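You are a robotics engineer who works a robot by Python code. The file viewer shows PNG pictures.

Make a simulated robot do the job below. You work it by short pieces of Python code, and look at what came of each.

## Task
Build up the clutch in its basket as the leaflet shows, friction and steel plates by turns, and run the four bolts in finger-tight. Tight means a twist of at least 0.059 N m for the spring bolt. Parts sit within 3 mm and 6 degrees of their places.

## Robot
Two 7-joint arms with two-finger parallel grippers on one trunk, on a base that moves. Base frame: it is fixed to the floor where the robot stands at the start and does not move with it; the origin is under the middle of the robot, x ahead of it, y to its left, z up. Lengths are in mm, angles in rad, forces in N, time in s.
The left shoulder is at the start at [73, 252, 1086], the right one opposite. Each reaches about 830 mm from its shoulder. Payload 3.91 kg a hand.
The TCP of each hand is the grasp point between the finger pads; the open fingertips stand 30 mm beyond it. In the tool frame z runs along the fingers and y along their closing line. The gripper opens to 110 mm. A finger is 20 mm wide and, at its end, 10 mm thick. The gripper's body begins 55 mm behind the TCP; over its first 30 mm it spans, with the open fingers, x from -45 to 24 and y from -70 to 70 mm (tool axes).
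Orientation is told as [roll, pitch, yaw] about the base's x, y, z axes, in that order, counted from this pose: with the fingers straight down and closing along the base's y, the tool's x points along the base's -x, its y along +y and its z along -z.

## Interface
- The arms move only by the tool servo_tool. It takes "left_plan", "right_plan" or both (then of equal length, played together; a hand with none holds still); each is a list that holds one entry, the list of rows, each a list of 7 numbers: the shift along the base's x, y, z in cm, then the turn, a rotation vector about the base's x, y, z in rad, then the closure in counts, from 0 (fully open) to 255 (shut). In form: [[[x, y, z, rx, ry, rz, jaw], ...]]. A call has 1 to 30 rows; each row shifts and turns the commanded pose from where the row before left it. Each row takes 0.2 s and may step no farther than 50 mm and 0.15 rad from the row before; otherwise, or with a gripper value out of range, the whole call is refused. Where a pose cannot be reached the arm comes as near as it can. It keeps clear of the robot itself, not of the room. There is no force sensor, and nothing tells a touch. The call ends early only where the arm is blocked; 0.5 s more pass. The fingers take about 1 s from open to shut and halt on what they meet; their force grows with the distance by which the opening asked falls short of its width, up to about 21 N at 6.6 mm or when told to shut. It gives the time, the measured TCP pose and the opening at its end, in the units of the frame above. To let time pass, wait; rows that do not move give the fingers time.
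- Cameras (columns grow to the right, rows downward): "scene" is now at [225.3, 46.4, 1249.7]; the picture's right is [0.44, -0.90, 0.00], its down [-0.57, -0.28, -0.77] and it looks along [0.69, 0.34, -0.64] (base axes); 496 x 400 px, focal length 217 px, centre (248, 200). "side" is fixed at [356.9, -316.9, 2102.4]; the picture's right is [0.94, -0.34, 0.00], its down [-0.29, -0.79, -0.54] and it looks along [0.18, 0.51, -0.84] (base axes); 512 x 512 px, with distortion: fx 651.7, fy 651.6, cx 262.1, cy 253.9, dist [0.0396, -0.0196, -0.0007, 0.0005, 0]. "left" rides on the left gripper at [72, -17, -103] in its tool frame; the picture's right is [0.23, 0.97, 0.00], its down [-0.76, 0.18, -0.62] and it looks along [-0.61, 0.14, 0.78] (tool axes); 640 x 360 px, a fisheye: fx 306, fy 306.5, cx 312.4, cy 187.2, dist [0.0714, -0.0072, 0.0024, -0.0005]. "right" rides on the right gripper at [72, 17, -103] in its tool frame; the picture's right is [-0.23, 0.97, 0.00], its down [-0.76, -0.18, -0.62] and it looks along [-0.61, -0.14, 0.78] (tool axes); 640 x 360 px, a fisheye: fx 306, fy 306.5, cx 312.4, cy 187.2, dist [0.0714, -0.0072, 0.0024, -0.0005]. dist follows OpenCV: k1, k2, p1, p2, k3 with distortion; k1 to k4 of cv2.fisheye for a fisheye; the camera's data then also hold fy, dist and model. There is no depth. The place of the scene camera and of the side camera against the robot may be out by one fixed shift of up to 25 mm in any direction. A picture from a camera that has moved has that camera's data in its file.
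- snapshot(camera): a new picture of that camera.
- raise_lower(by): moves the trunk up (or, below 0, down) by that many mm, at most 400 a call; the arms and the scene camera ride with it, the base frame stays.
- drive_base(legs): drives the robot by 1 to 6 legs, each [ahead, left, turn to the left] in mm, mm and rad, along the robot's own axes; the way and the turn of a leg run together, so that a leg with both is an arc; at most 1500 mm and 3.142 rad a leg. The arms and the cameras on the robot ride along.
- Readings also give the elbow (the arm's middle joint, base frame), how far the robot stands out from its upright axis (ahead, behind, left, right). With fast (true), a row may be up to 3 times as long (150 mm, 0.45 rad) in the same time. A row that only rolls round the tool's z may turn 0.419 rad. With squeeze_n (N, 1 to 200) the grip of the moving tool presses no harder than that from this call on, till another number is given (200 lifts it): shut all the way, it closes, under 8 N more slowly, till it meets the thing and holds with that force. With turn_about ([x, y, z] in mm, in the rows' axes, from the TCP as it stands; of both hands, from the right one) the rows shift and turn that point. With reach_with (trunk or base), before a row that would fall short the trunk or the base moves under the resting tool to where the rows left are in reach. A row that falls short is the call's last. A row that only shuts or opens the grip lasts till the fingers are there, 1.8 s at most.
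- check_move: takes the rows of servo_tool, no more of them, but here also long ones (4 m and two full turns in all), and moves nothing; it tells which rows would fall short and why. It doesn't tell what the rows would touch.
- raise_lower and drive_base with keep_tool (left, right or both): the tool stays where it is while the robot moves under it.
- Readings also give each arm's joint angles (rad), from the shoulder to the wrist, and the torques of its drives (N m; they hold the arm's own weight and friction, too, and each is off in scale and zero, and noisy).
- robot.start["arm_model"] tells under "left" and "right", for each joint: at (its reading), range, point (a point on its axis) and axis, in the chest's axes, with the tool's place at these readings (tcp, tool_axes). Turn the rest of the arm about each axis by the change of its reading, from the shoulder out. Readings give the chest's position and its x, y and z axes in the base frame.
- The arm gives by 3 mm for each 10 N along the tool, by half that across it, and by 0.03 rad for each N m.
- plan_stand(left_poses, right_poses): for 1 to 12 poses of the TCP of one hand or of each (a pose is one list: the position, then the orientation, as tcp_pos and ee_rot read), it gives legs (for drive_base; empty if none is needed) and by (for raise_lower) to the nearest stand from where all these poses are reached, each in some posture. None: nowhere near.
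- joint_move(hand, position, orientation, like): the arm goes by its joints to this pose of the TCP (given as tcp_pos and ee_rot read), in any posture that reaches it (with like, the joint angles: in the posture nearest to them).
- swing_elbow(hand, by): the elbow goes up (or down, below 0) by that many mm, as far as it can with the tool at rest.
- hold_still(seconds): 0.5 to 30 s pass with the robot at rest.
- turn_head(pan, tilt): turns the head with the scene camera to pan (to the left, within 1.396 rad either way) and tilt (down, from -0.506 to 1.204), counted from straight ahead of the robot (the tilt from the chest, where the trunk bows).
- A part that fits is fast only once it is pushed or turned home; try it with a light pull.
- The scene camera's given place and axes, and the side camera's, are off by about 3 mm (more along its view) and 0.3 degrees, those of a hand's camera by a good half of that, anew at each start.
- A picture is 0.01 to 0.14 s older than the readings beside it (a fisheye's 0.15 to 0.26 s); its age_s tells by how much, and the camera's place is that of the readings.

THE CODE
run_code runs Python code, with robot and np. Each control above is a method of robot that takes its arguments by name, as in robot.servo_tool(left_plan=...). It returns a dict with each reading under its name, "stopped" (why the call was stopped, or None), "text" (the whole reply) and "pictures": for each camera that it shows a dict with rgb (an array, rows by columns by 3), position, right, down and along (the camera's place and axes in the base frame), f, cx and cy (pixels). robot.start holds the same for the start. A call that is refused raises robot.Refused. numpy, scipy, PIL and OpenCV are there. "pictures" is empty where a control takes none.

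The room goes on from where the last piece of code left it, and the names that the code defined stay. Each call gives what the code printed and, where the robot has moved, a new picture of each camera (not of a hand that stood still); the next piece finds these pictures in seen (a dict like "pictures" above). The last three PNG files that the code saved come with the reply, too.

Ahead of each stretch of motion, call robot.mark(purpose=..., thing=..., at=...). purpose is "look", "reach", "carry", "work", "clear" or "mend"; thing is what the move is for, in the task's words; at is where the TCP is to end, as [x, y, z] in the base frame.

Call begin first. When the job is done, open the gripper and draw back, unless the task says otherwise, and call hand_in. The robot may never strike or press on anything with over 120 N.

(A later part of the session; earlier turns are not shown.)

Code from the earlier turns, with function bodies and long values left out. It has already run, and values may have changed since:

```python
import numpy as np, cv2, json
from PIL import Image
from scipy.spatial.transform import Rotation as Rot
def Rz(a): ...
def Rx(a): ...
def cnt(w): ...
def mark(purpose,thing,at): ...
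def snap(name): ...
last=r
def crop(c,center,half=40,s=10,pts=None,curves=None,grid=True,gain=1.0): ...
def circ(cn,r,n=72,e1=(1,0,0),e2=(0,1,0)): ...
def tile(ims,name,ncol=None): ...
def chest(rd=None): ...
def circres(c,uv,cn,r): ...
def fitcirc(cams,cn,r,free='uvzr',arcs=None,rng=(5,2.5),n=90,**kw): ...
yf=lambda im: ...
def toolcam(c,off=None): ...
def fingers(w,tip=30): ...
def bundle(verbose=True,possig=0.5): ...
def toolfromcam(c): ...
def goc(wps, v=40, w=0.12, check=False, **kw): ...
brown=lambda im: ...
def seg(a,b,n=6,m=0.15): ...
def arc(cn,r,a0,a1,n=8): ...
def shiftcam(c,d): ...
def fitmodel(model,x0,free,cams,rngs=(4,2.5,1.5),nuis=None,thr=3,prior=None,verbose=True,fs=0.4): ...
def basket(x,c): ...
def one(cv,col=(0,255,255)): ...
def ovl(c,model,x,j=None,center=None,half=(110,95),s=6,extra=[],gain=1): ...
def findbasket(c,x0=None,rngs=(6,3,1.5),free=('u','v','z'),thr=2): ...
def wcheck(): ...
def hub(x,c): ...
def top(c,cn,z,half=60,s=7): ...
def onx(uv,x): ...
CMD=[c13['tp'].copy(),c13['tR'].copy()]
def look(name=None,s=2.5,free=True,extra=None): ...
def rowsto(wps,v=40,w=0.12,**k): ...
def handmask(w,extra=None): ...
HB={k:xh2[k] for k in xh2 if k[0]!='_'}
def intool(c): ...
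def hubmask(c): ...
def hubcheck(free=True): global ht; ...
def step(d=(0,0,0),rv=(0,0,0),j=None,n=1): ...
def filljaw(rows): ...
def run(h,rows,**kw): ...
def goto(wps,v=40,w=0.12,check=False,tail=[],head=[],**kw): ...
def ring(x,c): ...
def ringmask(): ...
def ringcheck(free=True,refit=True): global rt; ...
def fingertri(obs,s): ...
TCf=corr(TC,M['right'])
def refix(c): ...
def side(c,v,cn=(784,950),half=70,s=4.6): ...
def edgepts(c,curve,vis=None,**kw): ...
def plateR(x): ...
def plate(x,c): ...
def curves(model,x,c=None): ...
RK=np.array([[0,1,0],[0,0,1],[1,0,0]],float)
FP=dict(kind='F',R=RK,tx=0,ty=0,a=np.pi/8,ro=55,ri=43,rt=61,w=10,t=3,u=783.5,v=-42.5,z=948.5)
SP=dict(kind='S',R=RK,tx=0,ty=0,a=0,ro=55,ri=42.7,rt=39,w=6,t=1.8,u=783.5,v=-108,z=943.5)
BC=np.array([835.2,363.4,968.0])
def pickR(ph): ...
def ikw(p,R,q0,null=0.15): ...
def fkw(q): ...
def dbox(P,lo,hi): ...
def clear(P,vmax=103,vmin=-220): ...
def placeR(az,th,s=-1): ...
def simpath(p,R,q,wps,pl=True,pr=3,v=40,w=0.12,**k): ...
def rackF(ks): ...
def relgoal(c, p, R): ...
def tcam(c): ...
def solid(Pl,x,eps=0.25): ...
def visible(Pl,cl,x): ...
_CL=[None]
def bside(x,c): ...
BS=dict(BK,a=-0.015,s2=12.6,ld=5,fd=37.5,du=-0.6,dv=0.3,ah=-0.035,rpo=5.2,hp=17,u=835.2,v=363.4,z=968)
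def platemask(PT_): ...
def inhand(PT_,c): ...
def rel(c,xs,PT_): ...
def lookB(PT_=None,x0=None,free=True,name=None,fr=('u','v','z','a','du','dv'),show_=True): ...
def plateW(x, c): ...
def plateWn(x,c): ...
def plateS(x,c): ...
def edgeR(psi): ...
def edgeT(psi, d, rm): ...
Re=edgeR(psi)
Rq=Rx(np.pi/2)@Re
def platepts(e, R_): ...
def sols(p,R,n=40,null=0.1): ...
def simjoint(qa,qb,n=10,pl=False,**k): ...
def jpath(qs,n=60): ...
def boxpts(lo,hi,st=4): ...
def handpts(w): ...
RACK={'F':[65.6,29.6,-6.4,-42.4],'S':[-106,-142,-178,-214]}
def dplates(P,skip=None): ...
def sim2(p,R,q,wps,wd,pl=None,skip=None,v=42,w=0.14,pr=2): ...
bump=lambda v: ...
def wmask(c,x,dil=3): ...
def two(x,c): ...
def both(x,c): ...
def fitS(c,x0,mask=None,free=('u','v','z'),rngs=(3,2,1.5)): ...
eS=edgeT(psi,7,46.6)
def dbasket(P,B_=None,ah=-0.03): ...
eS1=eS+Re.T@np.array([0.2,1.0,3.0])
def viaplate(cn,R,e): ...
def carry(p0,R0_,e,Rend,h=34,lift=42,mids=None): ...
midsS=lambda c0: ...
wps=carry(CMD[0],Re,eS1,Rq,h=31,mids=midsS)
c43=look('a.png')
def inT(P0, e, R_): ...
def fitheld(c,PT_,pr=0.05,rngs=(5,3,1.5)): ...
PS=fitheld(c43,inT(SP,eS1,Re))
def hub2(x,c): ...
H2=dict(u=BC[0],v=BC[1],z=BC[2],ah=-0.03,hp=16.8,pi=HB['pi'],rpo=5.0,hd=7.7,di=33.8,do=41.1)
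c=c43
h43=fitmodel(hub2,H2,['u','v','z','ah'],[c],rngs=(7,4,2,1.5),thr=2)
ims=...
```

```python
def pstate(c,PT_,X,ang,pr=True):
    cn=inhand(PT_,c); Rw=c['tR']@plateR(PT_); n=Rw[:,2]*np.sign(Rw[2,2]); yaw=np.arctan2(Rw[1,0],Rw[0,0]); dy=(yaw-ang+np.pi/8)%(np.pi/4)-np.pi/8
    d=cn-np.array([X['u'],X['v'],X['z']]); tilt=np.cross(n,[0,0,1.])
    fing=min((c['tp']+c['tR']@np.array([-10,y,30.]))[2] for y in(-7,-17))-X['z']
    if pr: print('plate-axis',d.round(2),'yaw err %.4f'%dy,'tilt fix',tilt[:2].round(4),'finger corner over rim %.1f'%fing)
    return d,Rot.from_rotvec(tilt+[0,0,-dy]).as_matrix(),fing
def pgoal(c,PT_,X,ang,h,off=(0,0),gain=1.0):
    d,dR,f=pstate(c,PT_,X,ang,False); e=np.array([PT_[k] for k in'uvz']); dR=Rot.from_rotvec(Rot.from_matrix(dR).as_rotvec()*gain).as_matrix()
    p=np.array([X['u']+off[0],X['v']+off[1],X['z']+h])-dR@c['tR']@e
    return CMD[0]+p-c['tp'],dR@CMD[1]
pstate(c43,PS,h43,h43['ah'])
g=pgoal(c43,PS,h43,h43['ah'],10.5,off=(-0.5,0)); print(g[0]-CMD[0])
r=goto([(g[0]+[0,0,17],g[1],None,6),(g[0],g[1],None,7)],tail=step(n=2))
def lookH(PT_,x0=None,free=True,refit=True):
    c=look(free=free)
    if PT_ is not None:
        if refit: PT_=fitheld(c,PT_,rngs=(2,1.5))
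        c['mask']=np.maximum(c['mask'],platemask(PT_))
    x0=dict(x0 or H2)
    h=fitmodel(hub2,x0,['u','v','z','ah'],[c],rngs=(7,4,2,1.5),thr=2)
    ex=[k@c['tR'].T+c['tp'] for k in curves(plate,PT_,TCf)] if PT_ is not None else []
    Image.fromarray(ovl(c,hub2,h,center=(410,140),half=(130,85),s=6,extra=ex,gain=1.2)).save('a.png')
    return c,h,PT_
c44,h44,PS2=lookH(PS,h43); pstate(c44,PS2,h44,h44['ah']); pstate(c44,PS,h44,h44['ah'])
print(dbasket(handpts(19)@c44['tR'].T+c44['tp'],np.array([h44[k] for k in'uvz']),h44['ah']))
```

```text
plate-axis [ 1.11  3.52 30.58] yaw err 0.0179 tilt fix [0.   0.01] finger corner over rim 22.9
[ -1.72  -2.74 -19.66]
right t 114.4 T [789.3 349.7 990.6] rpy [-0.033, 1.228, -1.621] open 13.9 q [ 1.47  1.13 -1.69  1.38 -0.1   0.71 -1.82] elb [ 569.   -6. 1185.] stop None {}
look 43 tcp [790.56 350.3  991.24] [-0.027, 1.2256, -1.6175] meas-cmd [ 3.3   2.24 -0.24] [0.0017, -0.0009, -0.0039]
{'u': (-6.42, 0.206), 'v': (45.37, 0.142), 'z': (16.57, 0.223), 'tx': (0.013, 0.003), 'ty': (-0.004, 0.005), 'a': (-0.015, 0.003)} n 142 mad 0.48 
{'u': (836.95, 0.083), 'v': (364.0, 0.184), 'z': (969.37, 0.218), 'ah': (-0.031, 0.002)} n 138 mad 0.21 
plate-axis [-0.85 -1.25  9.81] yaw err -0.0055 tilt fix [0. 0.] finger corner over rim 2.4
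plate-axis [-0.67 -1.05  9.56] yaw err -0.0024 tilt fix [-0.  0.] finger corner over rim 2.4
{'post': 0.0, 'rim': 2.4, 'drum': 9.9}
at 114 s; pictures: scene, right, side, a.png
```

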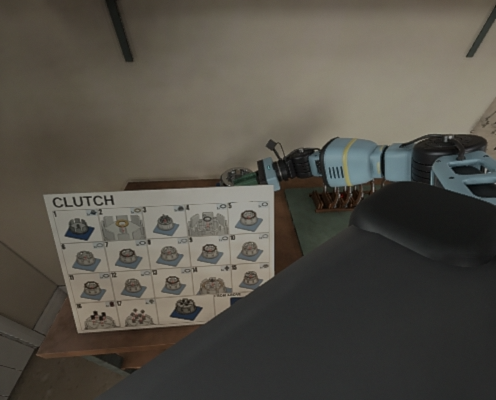

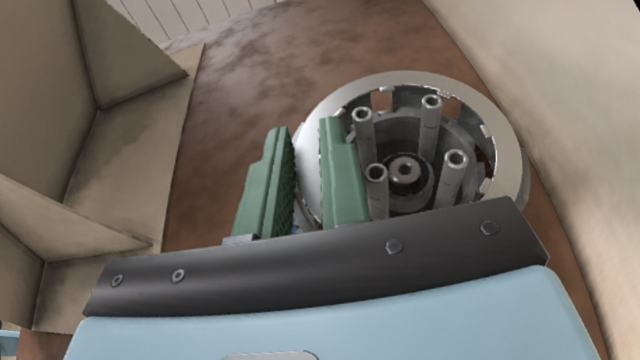

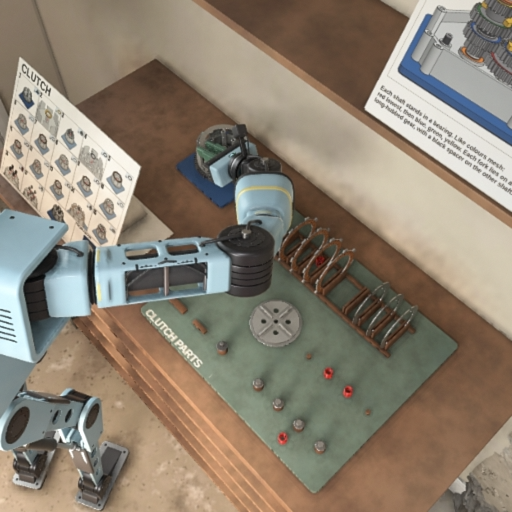

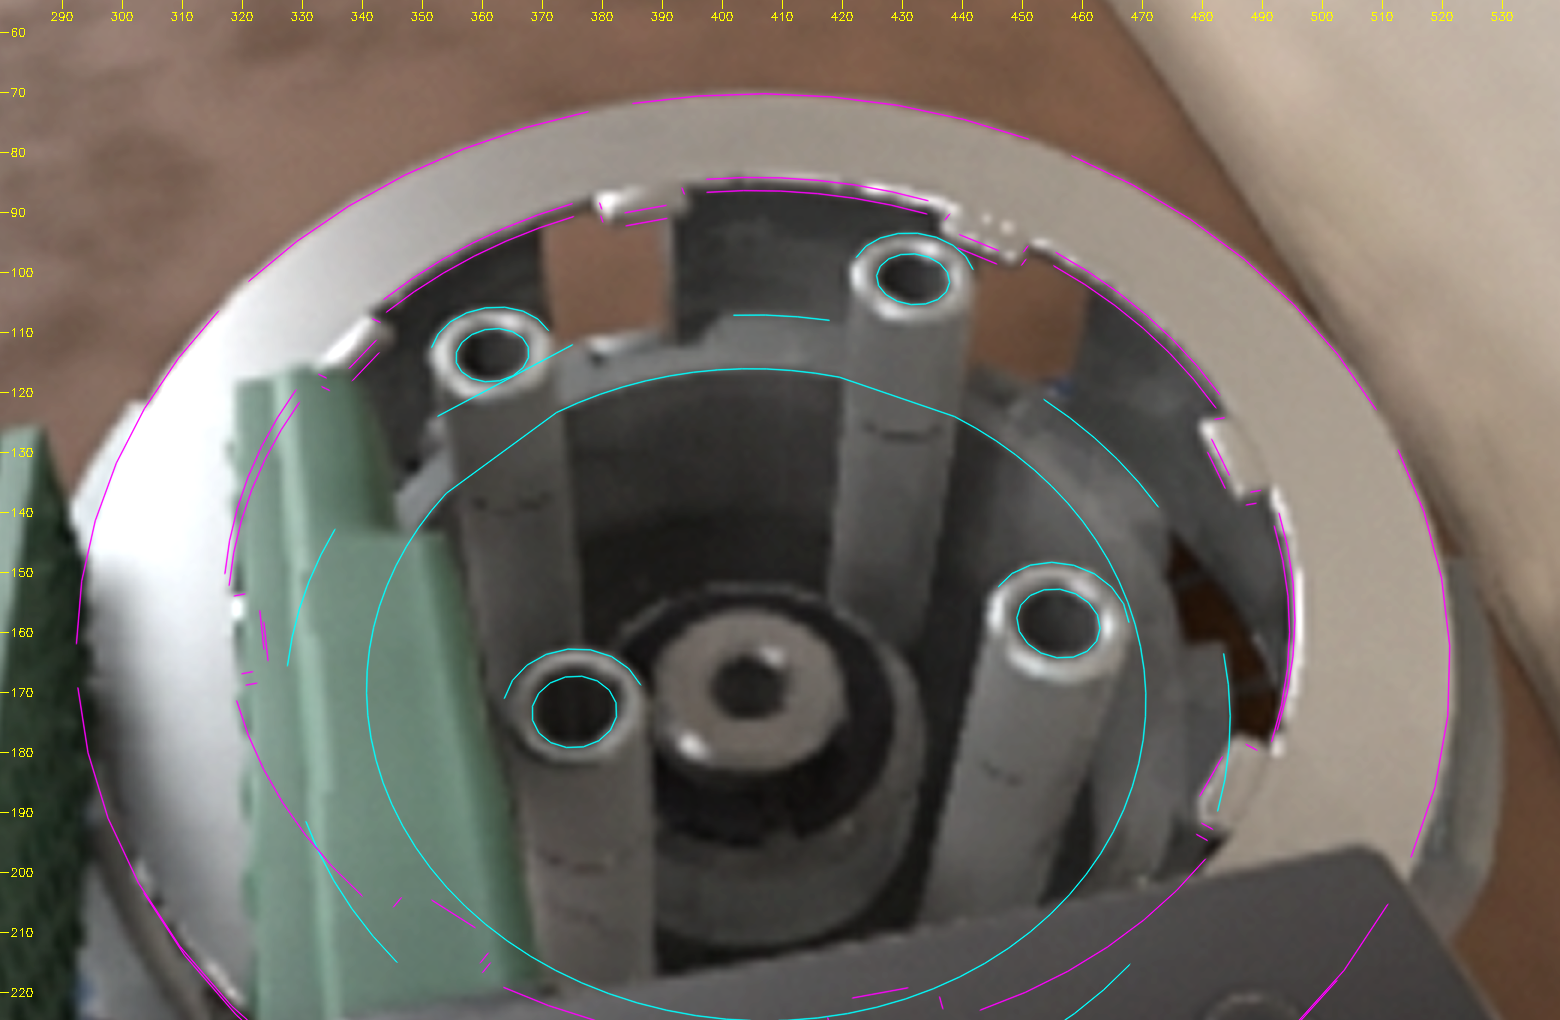

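```python
r=run('right',step([0.35,1.1,-0.8])+step(n=2))
c45,h45,PS3=lookH(PS,h44); pstate(c45,PS3,h45,h45['ah']); pstate(c45,PS,h45,h45['ah'])
print(dbasket(handpts(14)@c45['tR'].T+c45['tp'],np.array([h45[k] for k in'uvz']),h45['ah']))
```

```text
right t 115.1 T [789.3 350.6 992. ] rpy [-0.032, 1.228, -1.621] open 13.9 q [ 1.47  1.13 -1.69  1.38 -0.1   0.7  -1.82] elb [ 571.   -6. 1183.] stop None {}
look 44 tcp [789.8  351.4  991.31] [-0.028, 1.2278, -1.6164] meas-cmd [1.36 1.68 0.69] [0.0036, -0.0005, -0.0011]
{'u': (-6.4, 0.239), 'v': (45.42, 0.179), 'z': (16.62, 0.268), 'tx': (0.012, 0.004), 'ty': (-0.005, 0.005), 'a': (-0.014, 0.004)} n 142 mad 0.5 
{'u': (835.99, 0.085), 'v': (363.88, 0.181), 'z': (969.55, 0.217), 'ah': (-0.027, 0.002)} n 137 mad 0.19 
plate-axis [-0.63  0.14  9.72] yaw err -0.0057 tilt fix [-0.  0.] finger corner over rim 2.3
plate-axis [-0.5   0.29  9.46] yaw err -0.0037 tilt fix [-0.  0.] finger corner over rim 2.3
{'post': 1.8, 'rim': 2.4, 'drum': 9.8}
at 115 s; pictures: scene, side, a.png
```

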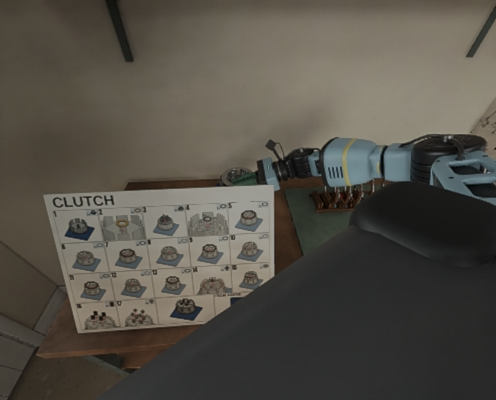

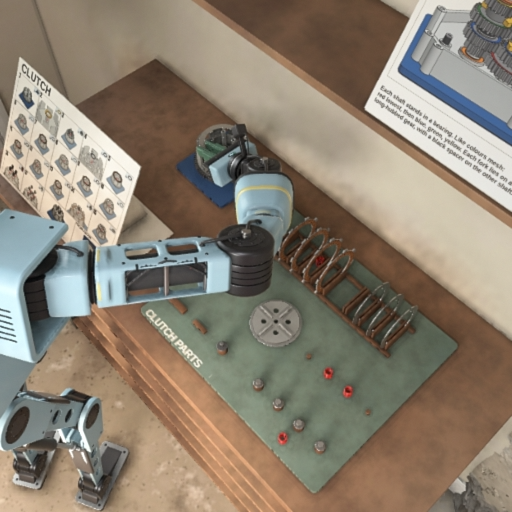

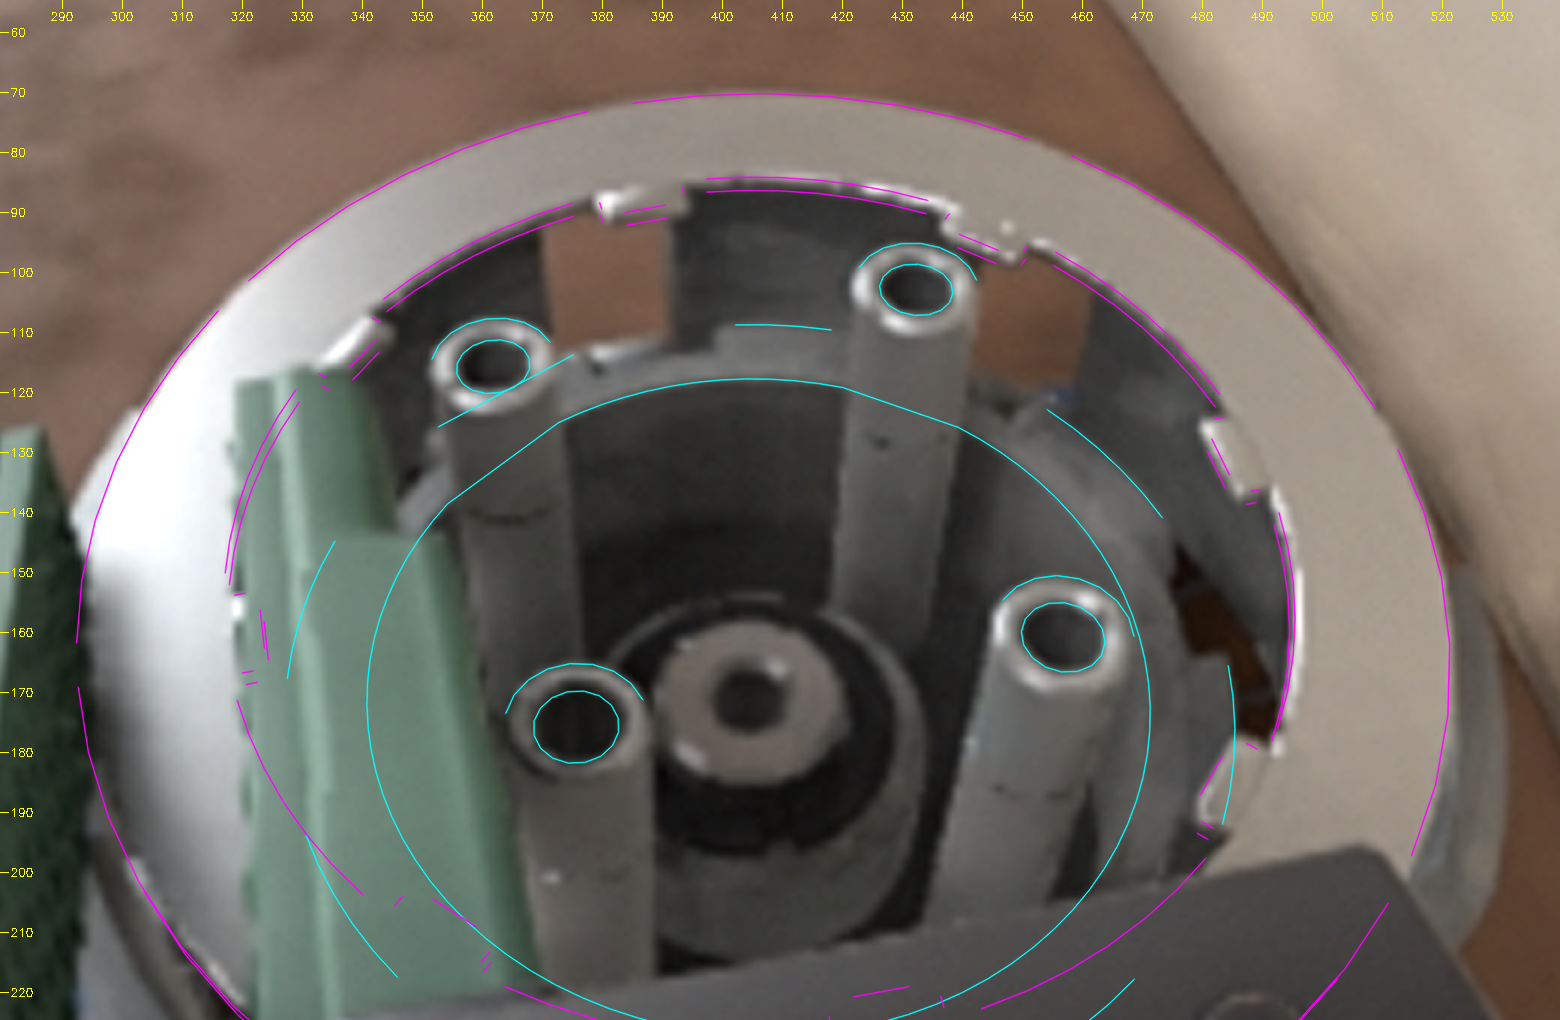

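```python
mark('clear','steel plate',CMD[0])
r=run('right',step(j=cnt(18.6)))
c46,h46,_=lookH(None,h45,free=False)
s=snap('side'); tile([crop(c46,(410,140),(130,85),6,gain=1.3)],'a.png'); Image.fromarray(crop(s,(223,148),40,12)).save('b.png')
```

```text
right t 115.8 T [787.6 351.  989.9] rpy [-0.033, 1.228, -1.621] open 18.4 q [ 1.47  1.13 -1.69  1.38 -0.1   0.7  -1.82] elb [ 569.   -5. 1184.] stop None {}
look 45 tcp [788.92 350.63 990.22] [-0.0268, 1.2266, -1.6139] meas-cmd [ 0.14  0.49 -0.58] [0.0017, -0.0007, 0.0005]
{'u': (835.1, 0.089), 'v': (363.7, 0.174), 'z': (968.51, 0.212), 'ah': (0.064, 0.003)} n 146 mad 0.21
at 116 s; pictures: scene, right, side, a.png, b.png
```

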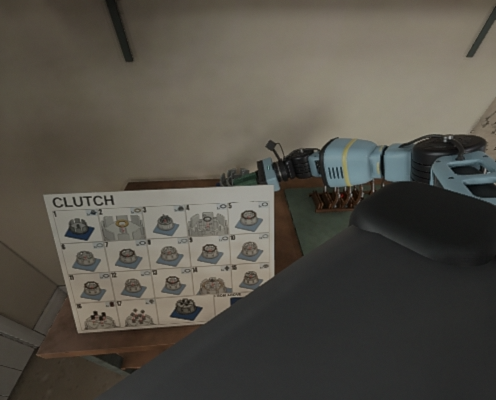

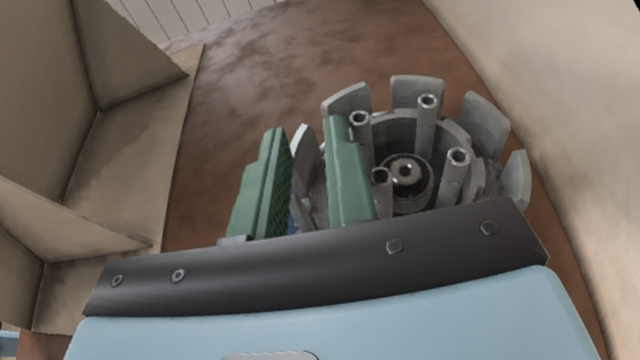

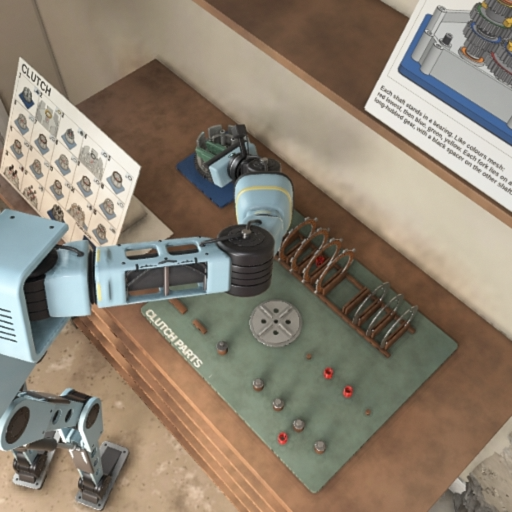

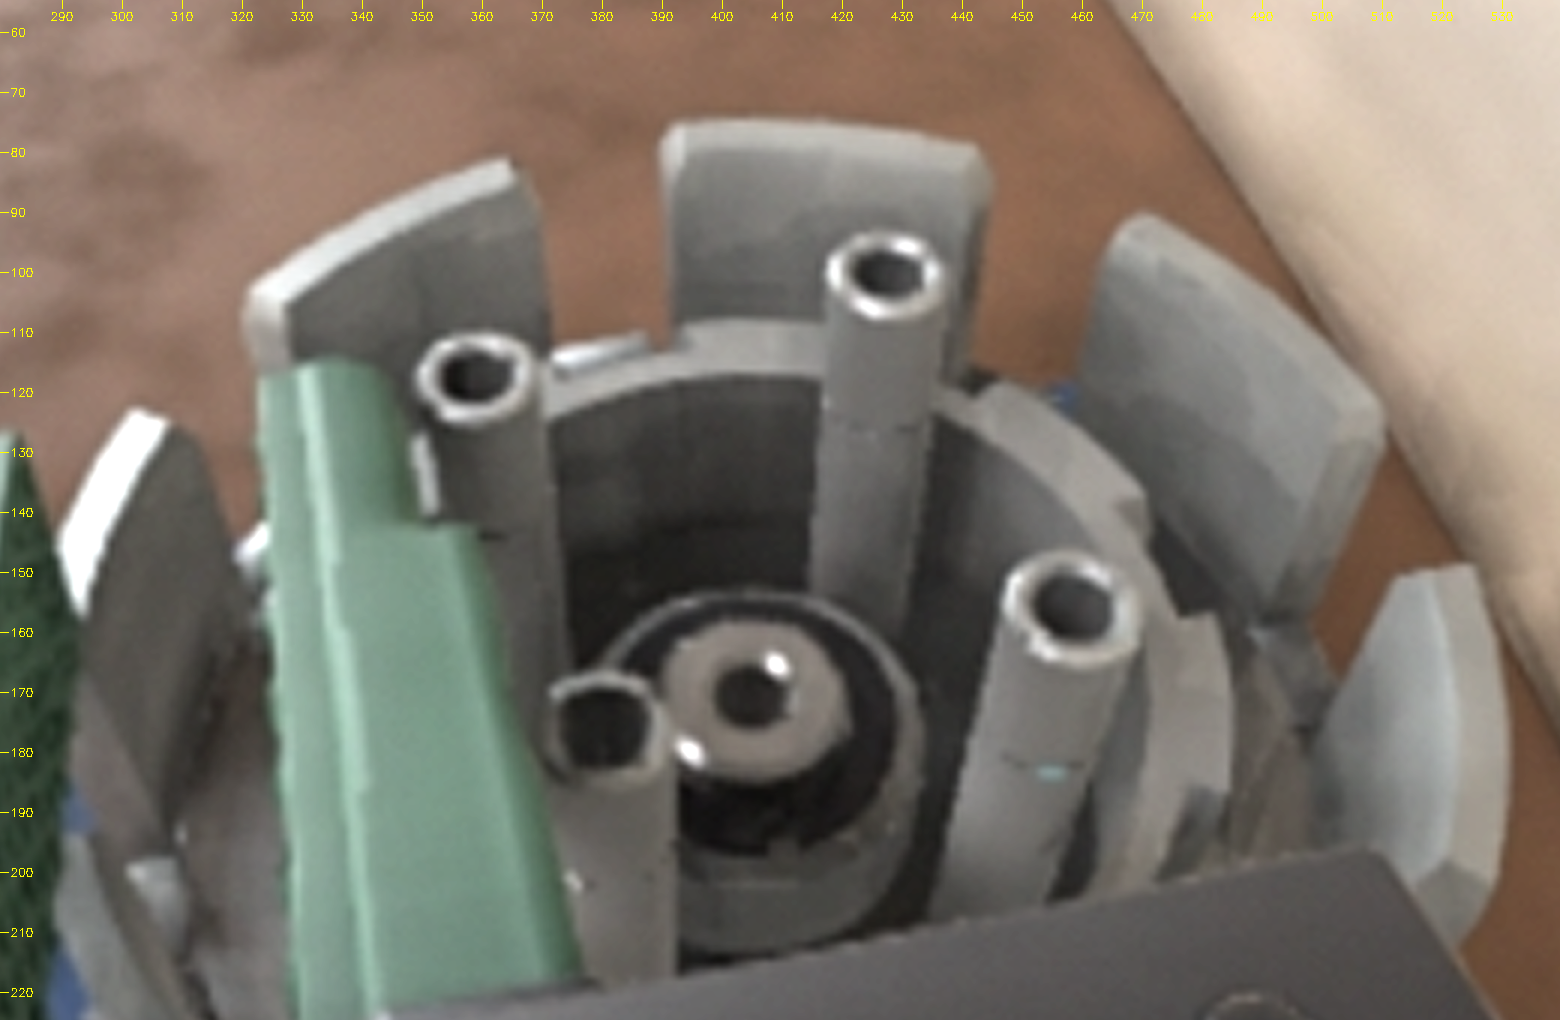

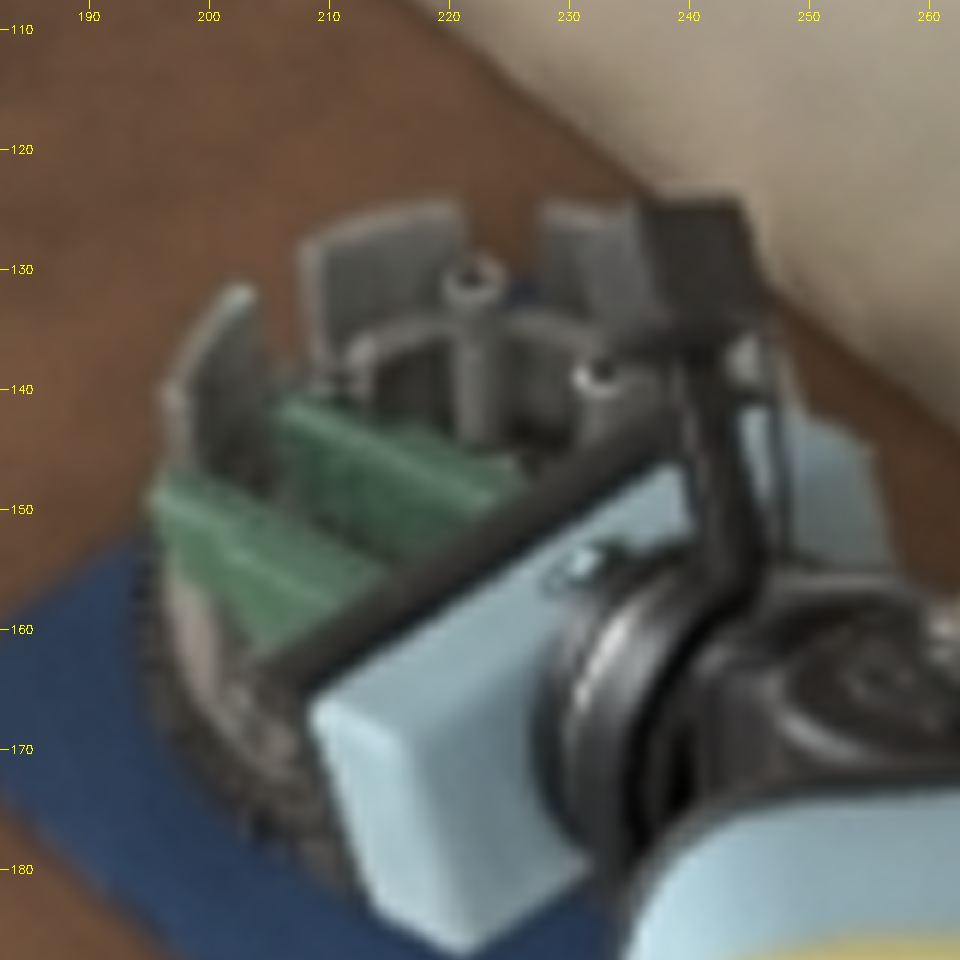

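```python
def stackview(c,h,z,kind,name='a.png',center=(410,140),half=(130,85)):
    P_=dict(SP if kind=='S' else FP,R=np.eye(3),tx=0,ty=0,a=h['ah'] if kind=='S' else -0.013,u=h['u'],v=h['v'],z=h['z']+z); cn=np.array([h['u'],h['v'],h['z']]); xx=dict(BS,du=0,dv=0,ah=h['ah'])
    def m(x,c_):
        o=plate(dict(P_,u=x['u'],v=x['v'],z=x['z']),c_)
        if c_ is None: return o
        return [(cv,{'vis':k['vis']&visible(cv-cn+[0,0,0.3],c_['position']-cn,xx)}) for cv,k in o]
    Image.fromarray(ovl(c,m,P_,center=center,half=half,s=6,gain=1.5)).save(name); return m,P_
m,P_=stackview(c46,h46,-28.6,'S')
psF=np.radians(35); Rf_=edgeR(psF); eF=edgeT(psF,5.5,49.1); print(eF)
Fc=np.array([783.3,65.6-2,949.5-2]); PkF=Fc-Rf_@eF; PreF=PkF-45*Rf_[:,2]+[0,3,0]
def toward(R1,R2,s): return Rot.from_rotvec(Rot.from_matrix(R2@R1.T).as_rotvec()*s).as_matrix()@R1
def back(Pre_,R_,mids,opening):
    p0,R1=CMD[0],CMD[1]
    w=[(p0+[-1.5,-4,9],R1,None,12),(p0+[-4,-14,30],R1,None,25)]
    for i,(p,s) in enumerate(mids): w.append((np.array(p,float),toward(R1,R_,s),None))
    w.append((Pre_,R_,None,30)); return w
wps=back(PreF,Rf_,[((772,270,1035),0.25),((752,190,1035),0.6),(PreF-25*Rf_[:,2]+[0,8,0],0.93)],24)
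p,R,q=sim2(CMD[0],CMD[1],last['right_joint angles'],wps,24,pr=2)
p,R,q=sim2(p,R,q,[(PkF,Rf_,None,15)],24,pr=1)
RqF=Rz(-np.pi/8-0.013)@Rx(np.pi/2)@Rf_
midsF=lambda c0:[(c0+[0,14,72],0.18),((795,max(c0[1]+80,130),1045),0.5),((812,250,1040),0.82),((830,340,1020),1.0)]
sim2(p,R,q,carry(p,R,eF,RqF,h=29,mids=midsF),12,pl=platepts(eF,Rf_),skip=65.6,pr=2)
for w_ in(12,19): print(dbasket(handpts(w_)@RqF.T+BC+[0,0,7.5]-RqF@eF,ah=0.064))
```

```text
[-6.64 49.1  25.21]
   0 [788. 347. 997.] [ 1.48  1.14 -1.7   1.38 -0.11  0.71 -1.81] 0.0 {'rack': 27, 'walls': 95, 'bask': 0, 'leaf': 88, 'table': 80, 'wall': 87}
   2 [ 782.  320. 1024.] [ 1.66  1.23 -1.81  1.48 -0.3   0.71 -1.59] 0.0 {'rack': 52, 'walls': 128, 'bask': 14, 'leaf': 97, 'table': 110, 'wall': 92}
   4 [ 774.  280. 1033.] [ 1.93  1.3  -1.99  1.57 -0.72  0.8  -1.2 ] 0.0 {'rack': 81, 'walls': 148, 'bask': 36, 'leaf': 125, 'table': 115, 'wall': 99}
   6 [ 765.  244. 1035.] [ 2.1   1.31 -2.09  1.63 -1.06  0.97 -0.92] 0.0 {'rack': 101, 'walls': 149, 'bask': 57, 'leaf': 125, 'table': 115, 'wall': 107}
   8 [ 757.  209. 1035.] [ 2.2   1.3  -2.14  1.68 -1.29  1.18 -0.75] 0.0 {'rack': 105, 'walls': 125, 'bask': 83, 'leaf': 127, 'table': 114, 'wall': 116}
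   10 [ 748.  179. 1032.] [ 2.25  1.26 -2.2   1.72 -1.46  1.37 -0.63] 0.0 {'rack': 101, 'walls': 97, 'bask': 118, 'leaf': 131, 'table': 113, 'wall': 124}
   12 [ 740.  153. 1026.] [ 2.26  1.19 -2.27  1.74 -1.59  1.53 -0.54] 0.0 {'rack': 68, 'walls': 81, 'bask': 127, 'leaf': 122, 'table': 105, 'wall': 133}
   14 [ 734.  122. 1010.] [ 2.22  1.12 -2.36  1.74 -1.7   1.65 -0.47] 0.0 {'rack': 31, 'walls': 58, 'bask': 98, 'leaf': 112, 'table': 91, 'wall': 140}
   15 [ 734.  112. 1001.] [ 2.2   1.1  -2.38  1.73 -1.73  1.66 -0.47] 0.0 {'rack': 20, 'walls': 49, 'bask': 94, 'leaf': 111, 'table': 82, 'wall': 141}
  min {'rack': 20, 'walls': 49, 'bask': 0, 'leaf': 88, 'table': 80, 'wall': 87} rows 16
   0 [734. 108. 996.] [ 2.19  1.11 -2.39  1.73 -1.74  1.65 -0.47] 0.0 {'rack': 16, 'walls': 44, 'bask': 94, 'leaf': 113, 'table': 77, 'wall': 141}
   1 [734. 101. 987.] [ 2.18  1.12 -2.4   1.72 -1.76  1.63 -0.47] 0.0 {'rack': 9, 'walls': 35, 'bask': 95, 'leaf': 117, 'table': 68, 'wall': 141}
   2 [734.  94. 978.] [ 2.16  1.13 -2.41  1.72 -1.77  1.6  -0.48] 0.0 {'rack': 2, 'walls': 25, 'bask': 95, 'leaf': 120, 'table': 58, 'wall': 141}
   3 [734.  87. 968.] [ 2.15  1.14 -2.42  1.71 -1.79  1.58 -0.48] 0.0 {'rack': 0, 'walls': 16, 'bask': 96, 'leaf': 124, 'table': 49, 'wall': 141}
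   4 [734.  83. 964.] [ 2.14  1.15 -2.42  1.71 -1.8   1.57 -0.48] 0.0 {'rack': 0, 'walls': 12, 'bask': 97, 'leaf': 126, 'table': 45, 'wall': 141}
  min {'rack': 0, 'walls': 12, 'bask': 94, 'leaf': 113, 'table': 45, 'wall': 141} rows 5
   0 [734.  83. 975.] [ 2.17  1.16 -2.42  1.72 -1.79  1.6  -0.49] 0.0 {'rack': 27, 'walls': 0, 'bask': 99, 'leaf': 126, 'table': 3, 'wall': 101}
   2 [ 734.   88. 1019.] [ 2.3   1.25 -2.37  1.77 -1.75  1.66 -0.53] 0.0 {'rack': 30, 'walls': 10, 'bask': 124, 'leaf': 136, 'table': 43, 'wall': 101}
   4 [ 736.  107. 1044.] [ 2.38  1.36 -2.29  1.8  -1.66  1.58 -0.54] 0.0 {'rack': 50, 'walls': 39, 'bask': 162, 'leaf': 147, 'table': 72, 'wall': 99}
   6 [ 742.  139. 1059.] [ 2.4   1.42 -2.23  1.81 -1.55  1.43 -0.51] 0.0 {'rack': 85, 'walls': 70, 'bask': 142, 'leaf': 149, 'table': 94, 'wall': 93}
   8 [ 749.  181. 1065.] [ 2.38  1.45 -2.2   1.83 -1.45  1.21 -0.47] 0.0 {'rack': 109, 'walls': 117, 'bask': 91, 'leaf': 130, 'table': 114, 'wall': 85}
   10 [ 758.  234. 1063.] [ 2.31  1.43 -2.21  1.85 -1.37  0.89 -0.42] 0.0 {'rack': 128, 'walls': 149, 'bask': 53, 'leaf': 110, 'table': 125, 'wall': 76}
   12 [ 770.  301. 1050.] [ 2.18  1.33 -2.23  1.84 -1.29  0.49 -0.37] 0.0 {'rack': 120, 'walls': 162, 'bask': 36, 'leaf': 98, 'table': 132, 'wall': 63}
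   14 [ 782.  360. 1024.] [ 2.04  1.17 -2.22  1.77 -1.24  0.19 -0.34] 0.0 {'rack': 120, 'walls': 173, 'bask': 14, 'leaf': 84, 'table': 110, 'wall': 51}
   15 [ 783.  367. 1017.] [ 2.02  1.14 -2.23  1.75 -1.24  0.17 -0.33] 0.0 {'rack': 119, 'walls': 172, 'bask': 7, 'leaf': 80, 'table': 102, 'wall': 49}
  min {'rack': 27, 'walls': 0, 'bask': 7, 'leaf': 80, 'table': 3, 'wall': 49} rows 16
{'post': 4.2, 'rim': 2.0, 'drum': 9.7}
{'post': 0.7, 'rim': 2.0, 'drum': 9.7}
at 116 s; pictures: a.png
```

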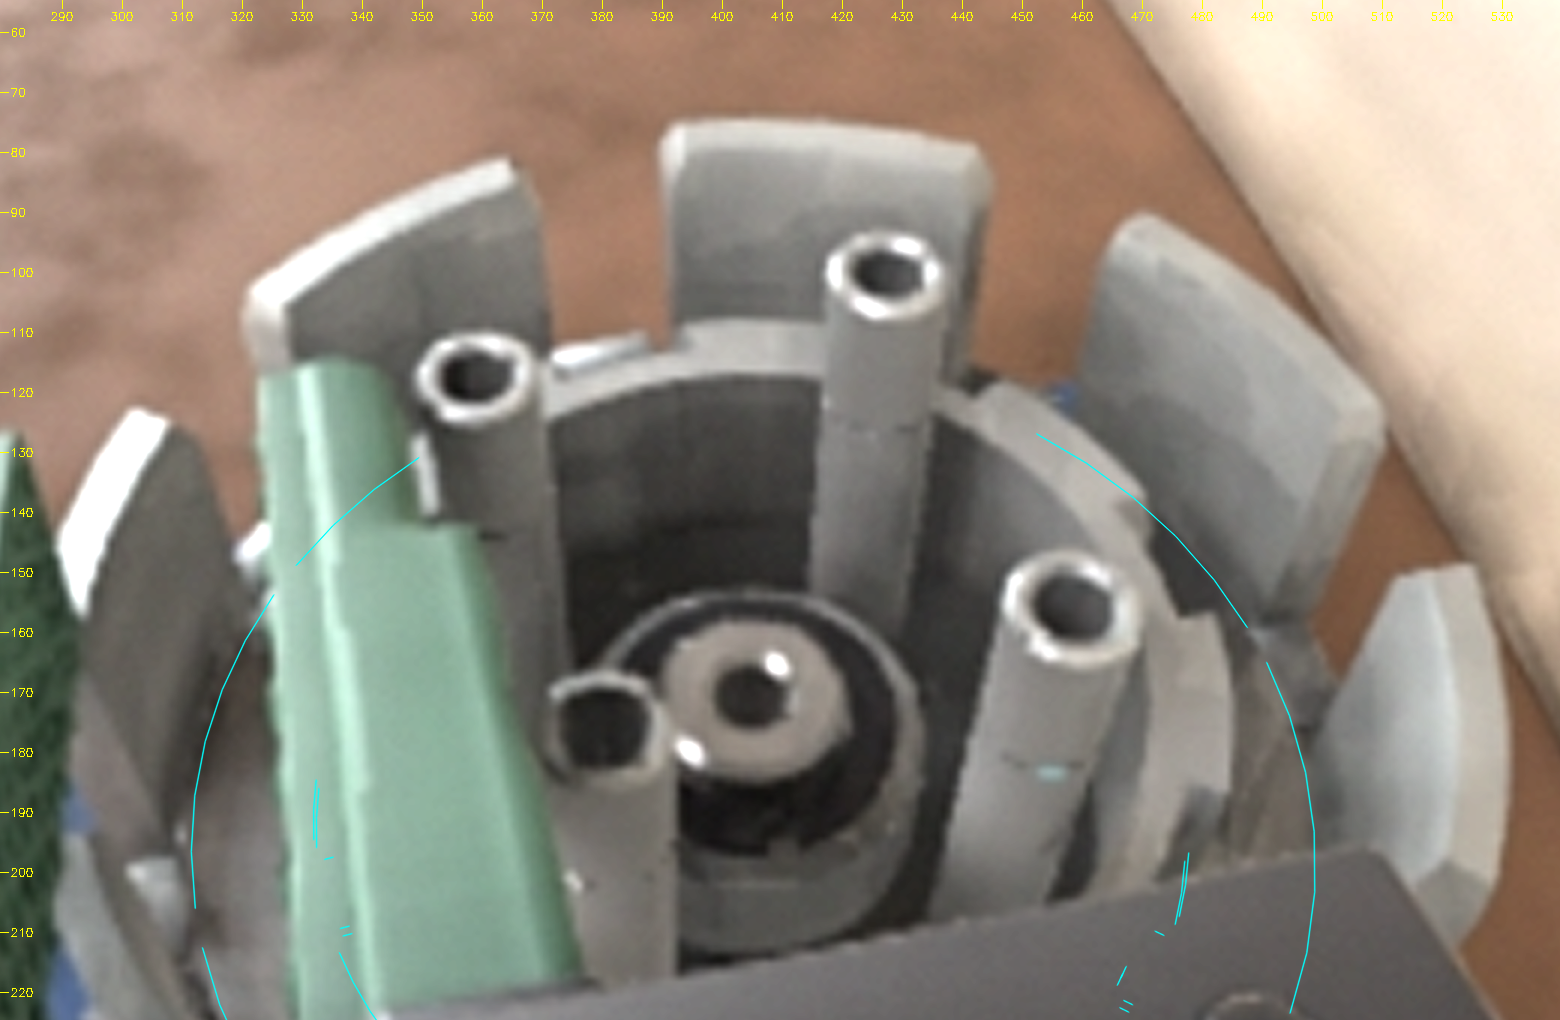

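```python
qk=np.array([1.75,1.15,-2.0,1.71,-1.8,1.57,-0.48]); qk,_,_=ikw(PkF,Rf_,qk,0.0)
for sg in(-1,1):
    RqF=Rz(sg*np.pi/8-0.013)@Rx(np.pi/2)@Rf_
    sim2(PkF,Rf_,qk,carry(PkF,Rf_,eF,RqF,h=29,mids=midsF),12,pl=platepts(eF,Rf_),skip=65.6,pr=4)
    for w_ in(12,19,22): print(dbasket(handpts(w_)@RqF.T+BC+[0,0,7.5]-RqF@eF,ah=0.064))
```

```text
0 [734.  83. 975.] [ 1.87  1.24 -2.01  1.72 -1.91  1.74 -0.53] 0.0 {'rack': 27, 'walls': 0, 'bask': 99, 'leaf': 126, 'table': 3, 'wall': 101}
   4 [ 736.  107. 1044.] [ 2.02  1.4  -1.87  1.8  -1.72  1.66 -0.55] 0.0 {'rack': 50, 'walls': 39, 'bask': 162, 'leaf': 147, 'table': 72, 'wall': 99}
   8 [ 749.  181. 1065.] [ 2.01  1.47 -1.8   1.83 -1.49  1.26 -0.47] 0.0 {'rack': 109, 'walls': 117, 'bask': 91, 'leaf': 130, 'table': 114, 'wall': 85}
   12 [ 770.  301. 1050.] [ 1.86  1.36 -1.85  1.84 -1.39  0.57 -0.33] 0.0 {'rack': 120, 'walls': 162, 'bask': 36, 'leaf': 98, 'table': 132, 'wall': 63}
   15 [ 783.  367. 1017.] [ 1.76  1.19 -1.89  1.75 -1.46  0.29 -0.21] 0.0 {'rack': 116, 'walls': 172, 'bask': 7, 'leaf': 80, 'table': 102, 'wall': 49}
  min {'rack': 27, 'walls': 0, 'bask': 7, 'leaf': 80, 'table': 3, 'wall': 49} rows 16
{'post': 4.2, 'rim': 2.0, 'drum': 9.7}
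{'post': 0.7, 'rim': 2.0, 'drum': 9.7}
{'post': 0.0, 'rim': 2.0, 'drum': 9.7}
   0 [734.  83. 975.] [ 1.87  1.24 -2.01  1.72 -1.91  1.74 -0.53] 0.0 {'rack': 27, 'walls': 0, 'bask': 99, 'leaf': 126, 'table': 3, 'wall': 101}
   4 [ 737.   98. 1049.] [ 2.03  1.39 -1.87  1.74 -1.67  1.71 -0.79] 0.0 {'rack': 46, 'walls': 39, 'bask': 166, 'leaf': 158, 'table': 72, 'wall': 99}
   8 [ 753.  157. 1073.] [ 2.01  1.38 -1.79  1.56 -1.23  1.5  -1.09] 0.0 {'rack': 106, 'walls': 115, 'bask': 92, 'leaf': 162, 'table': 114, 'wall': 85}
   12 [ 780.  266. 1053.] [ 1.77  1.18 -1.74  1.27 -0.68  1.27 -1.5 ] 0.0 {'rack': 99, 'walls': 151, 'bask': 36, 'leaf': 145, 'table': 132, 'wall': 59}
   15 [ 796.  330. 1017.] [ 1.63  0.99 -1.7   1.07 -0.51  1.23 -1.66] 0.0 {'rack': 88, 'walls': 148, 'bask': 7, 'leaf': 140, 'table': 102, 'wall': 36}
  min {'rack': 27, 'walls': 0, 'bask': 7, 'leaf': 126, 'table': 3, 'wall': 36} rows 16
{'post': 5.7, 'rim': 2.0, 'drum': 9.7}
{'post': 2.2, 'rim': 2.0, 'drum': 9.7}
{'post': 0.7, 'rim': 2.0, 'drum': 9.7}
at 116 s; pictures: none, as the robot has not moved
```

```python
RqF=Rz(np.pi/8-0.013)@Rx(np.pi/2)@Rf_
def back(Pre_,R_,mids,opening):
    p0,R1=CMD[0].copy(),CMD[1].copy(); y=R1[:,1]; z=R1[:,2]
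    w=[(p0-1.5*y+[0,0,7]-2*z,R1,None,12),(p0-4*y+[0,0,26]-12*z,R1,None,25)]
    for i,(p,s) in enumerate(mids): w.append((np.array(p,float),toward(R1,R_,s)))
    w.append((Pre_,R_,None,30)); return w
def gojaw(wps,jaw,at=4,tail=step(n=2),**kw):
    rows=rowsto(wps,42,0.135)
    for r_ in rows[at:]: r_[6]=jaw
    return run('right',rows+tail,**kw)
mark('reach','friction plate',PkF)
r=gojaw(back(PreF,Rf_,[((772,270,1035),0.25),((752,190,1035),0.6),(PreF-25*Rf_[:,2]+[0,8,0],0.93)],24),cnt(24))
def fitR(c,x0,free=('u','v','z','a'),rngs=(7,4,2,1.5),mask=None):
    cc=dict(c)
    if mask is not None: cc['mask']=np.maximum(c['mask'],mask)
    zc=x0['z']
    def m(x,c_):
        o=plate(x,c_)
        return o if c_ is None else [(cv,{'vis':k['vis']&(cv[:,2]>zc-22)}) for cv,k in o]
    return fitmodel(m,x0,list(free),[cc],rngs=rngs,thr=2.5,prior={'tx':(0,0.02),'ty':(0,0.02)} if 'tx' in free else None)
c47=look()
xF=fitR(c47,dict(FP,u=Fc[0],v=Fc[1],z=Fc[2]),free=('u','v','z','a','tx','ty'))
Image.fromarray(ovl(c47,plate,xF,center=(400,110),half=(140,110),s=6,gain=1.3)).save('a.png')
```

```text
right t 119.7 T [ 732.8  110.3 1002.3] rpy [0.003, -0.613, -1.572] open 24.2 q [ 2.13  1.16 -2.25  1.75 -1.79  1.73 -0.47] elb [ 564.  -15. 1268.] stop None {}
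look 46 tcp [ 733.61  110.57 1002.42] [0.0016, -0.6132, -1.5686] meas-cmd [-0.59 -1.74  1.22] [-0.0023, -0.0013, 0.0031]
{'u': (783.25, 0.077), 'v': (64.4, 0.212), 'z': (949.52, 0.105), 'a': (0.391, 0.002), 'tx': (-0.009, 0.005), 'ty': (0.0, 0.006)} n 143 mad 0.34
at 120 s; pictures: scene, right, side, a.png
```

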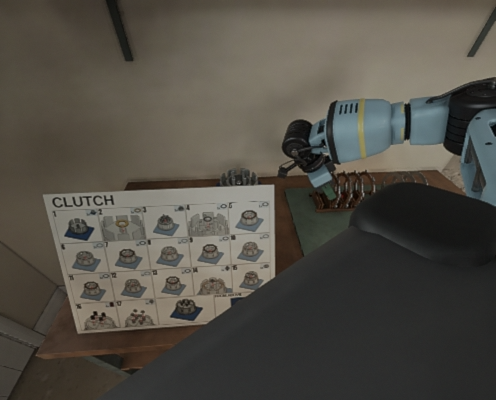

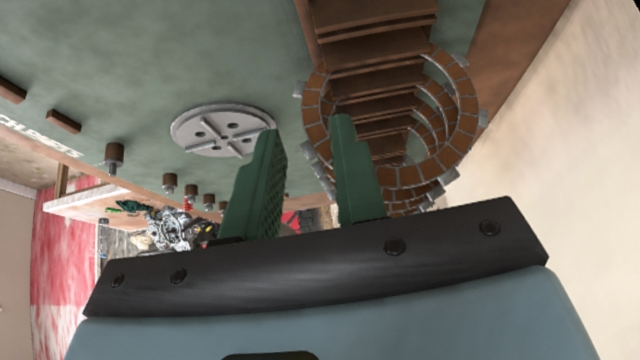

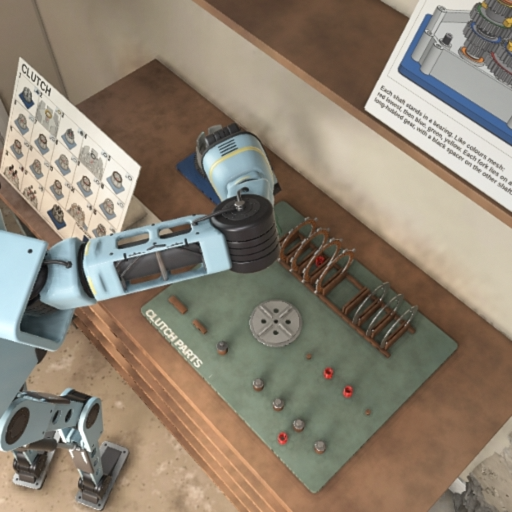

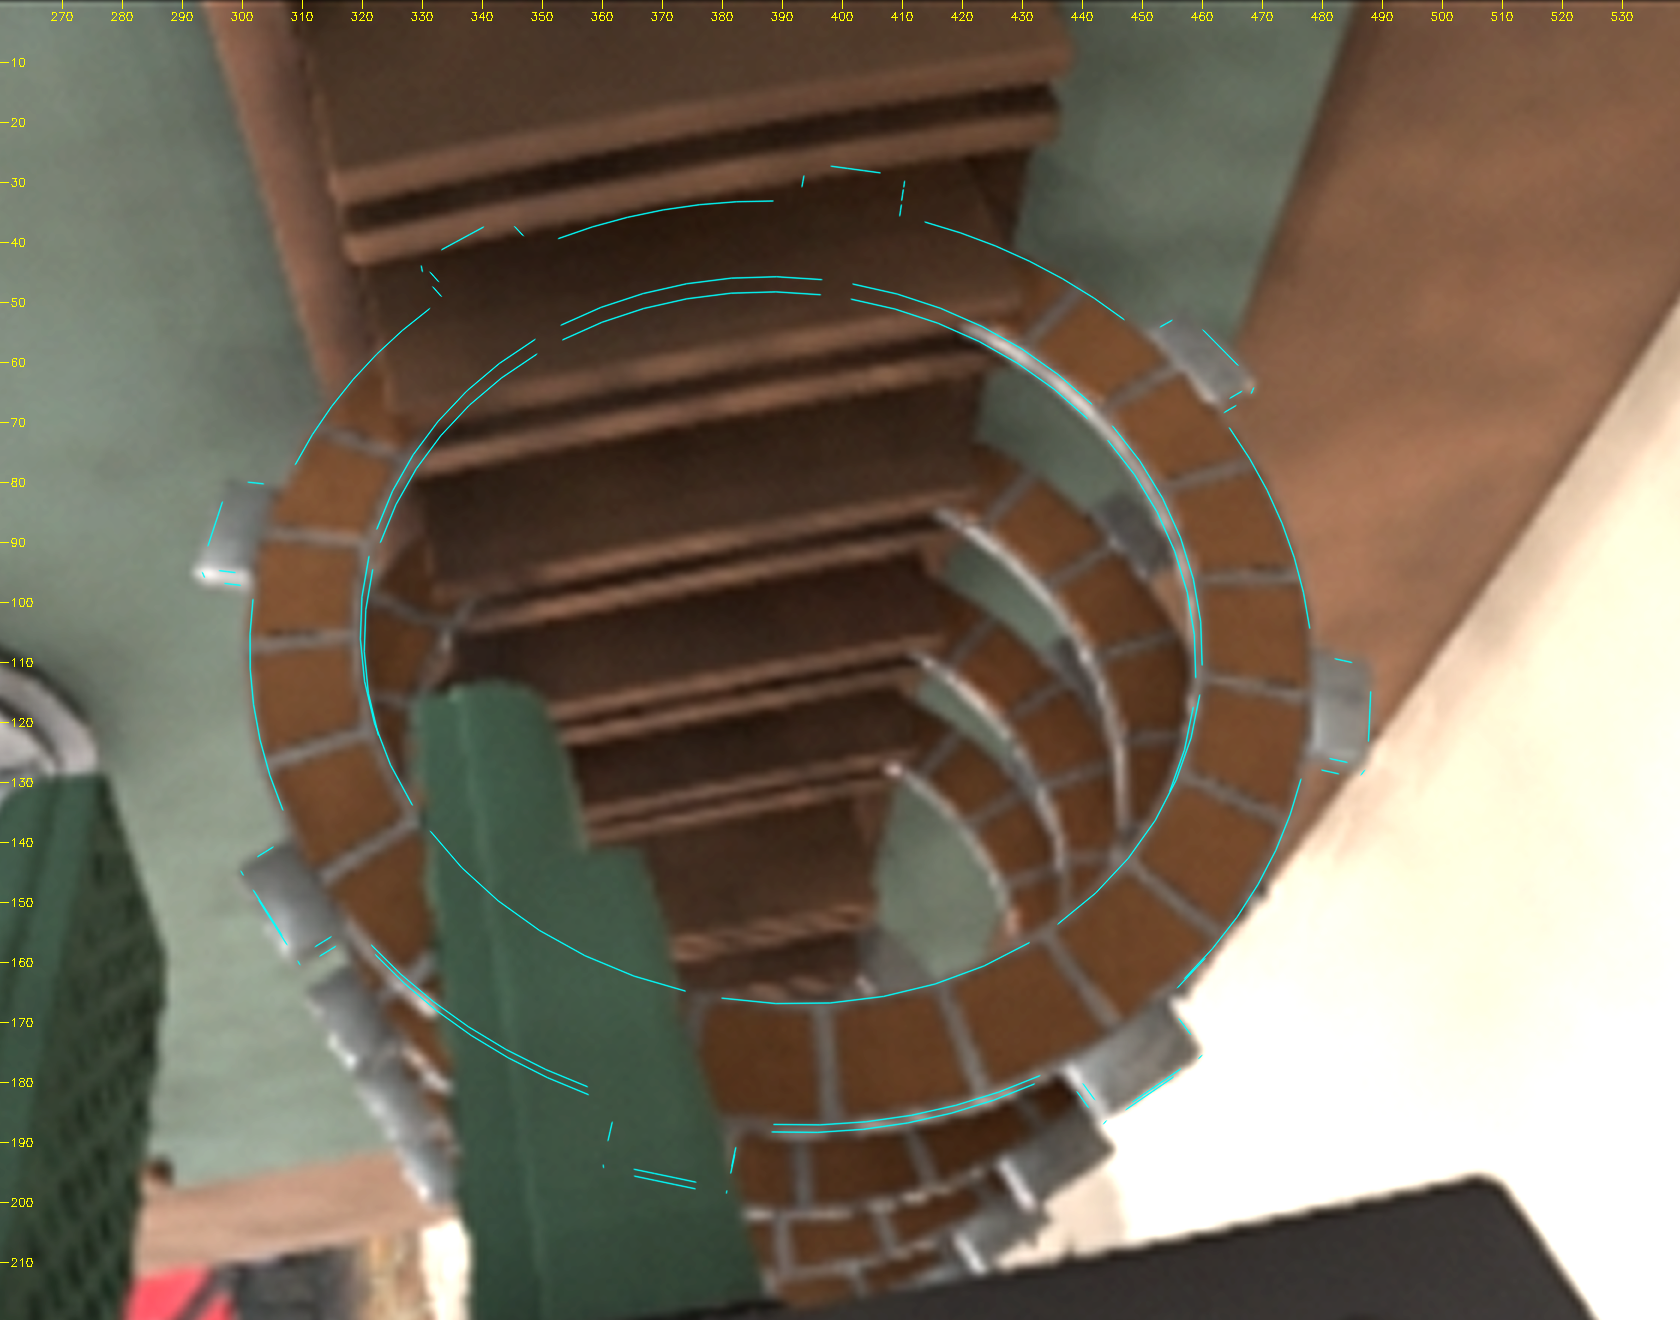

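```python
def grab(c,x,R_,e,fit,dback=30,tol=(1.6,1.6,3.0)):
    Sc=np.array([x[k] for k in'uvz']); goal=relgoal(c,Sc-R_@e,R_)[0]
    goto([(goal-dback*R_[:,2],R_,None,15),(goal,R_,None,13)],tail=step(n=2))
    c1=look(); x1=fit(c1,x); err=np.array([x1[k] for k in'uvz'])-c1['tR']@e-c1['tp']; print('error',err.round(2))
    ok=(np.abs(err)<tol).all()
    if ok: run('right',step(j=255))
    return c1,x1,err,ok
c48,xF1,err,ok=grab(c47,xF,Rf_,eF,lambda c,x:fitR(c,x,rngs=(6,3,1.5)))
c49=look(free=False); xF2=fitR(c49,xF1,free=('u','v','z','a','tx','ty'),rngs=(3,1.5))
Image.fromarray(ovl(c49,plate,xF2,center=(410,130),half=(150,125),s=5,gain=1.3)).save('a.png')
```

```text
right t 121.2 T [732.8  83.  964.1] rpy [0.002, -0.611, -1.574] open 24.2 q [ 1.97  1.2  -2.2   1.71 -1.87  1.66 -0.5 ] elb [ 559.  -27. 1251.] stop None {}
look 47 tcp [734.26  82.85 962.99] [0.0008, -0.612, -1.5681] meas-cmd [-0.33 -2.75 -2.45] [-0.0011, -0.0007, 0.0031]
{'u': (783.17, 0.07), 'v': (63.11, 0.176), 'z': (947.63, 0.084), 'a': (0.394, 0.001)} n 94 mad 0.41 
error [-0.27  0.02  1.42]
right t 121.8 T [732.8  83.1 964.1] rpy [0.002, -0.611, -1.572] open 11.2 q [ 1.97  1.2  -2.2   1.71 -1.87  1.66 -0.5 ] elb [ 559.  -27. 1251.] stop None {}
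look 48 tcp [734.22  82.89 962.96] [0.0007, -0.6117, -1.5676] meas-cmd [-0.29 -2.02 -1.87] [-0.0007, -0.0005, 0.003]
{'u': (782.84, 0.14), 'v': (62.54, 0.365), 'z': (947.1, 0.106), 'a': (0.38, 0.003), 'tx': (0.031, 0.009), 'ty': (-0.024, 0.009)} n 60 mad 0.21
at 122 s; pictures: scene, right, side, a.png
```

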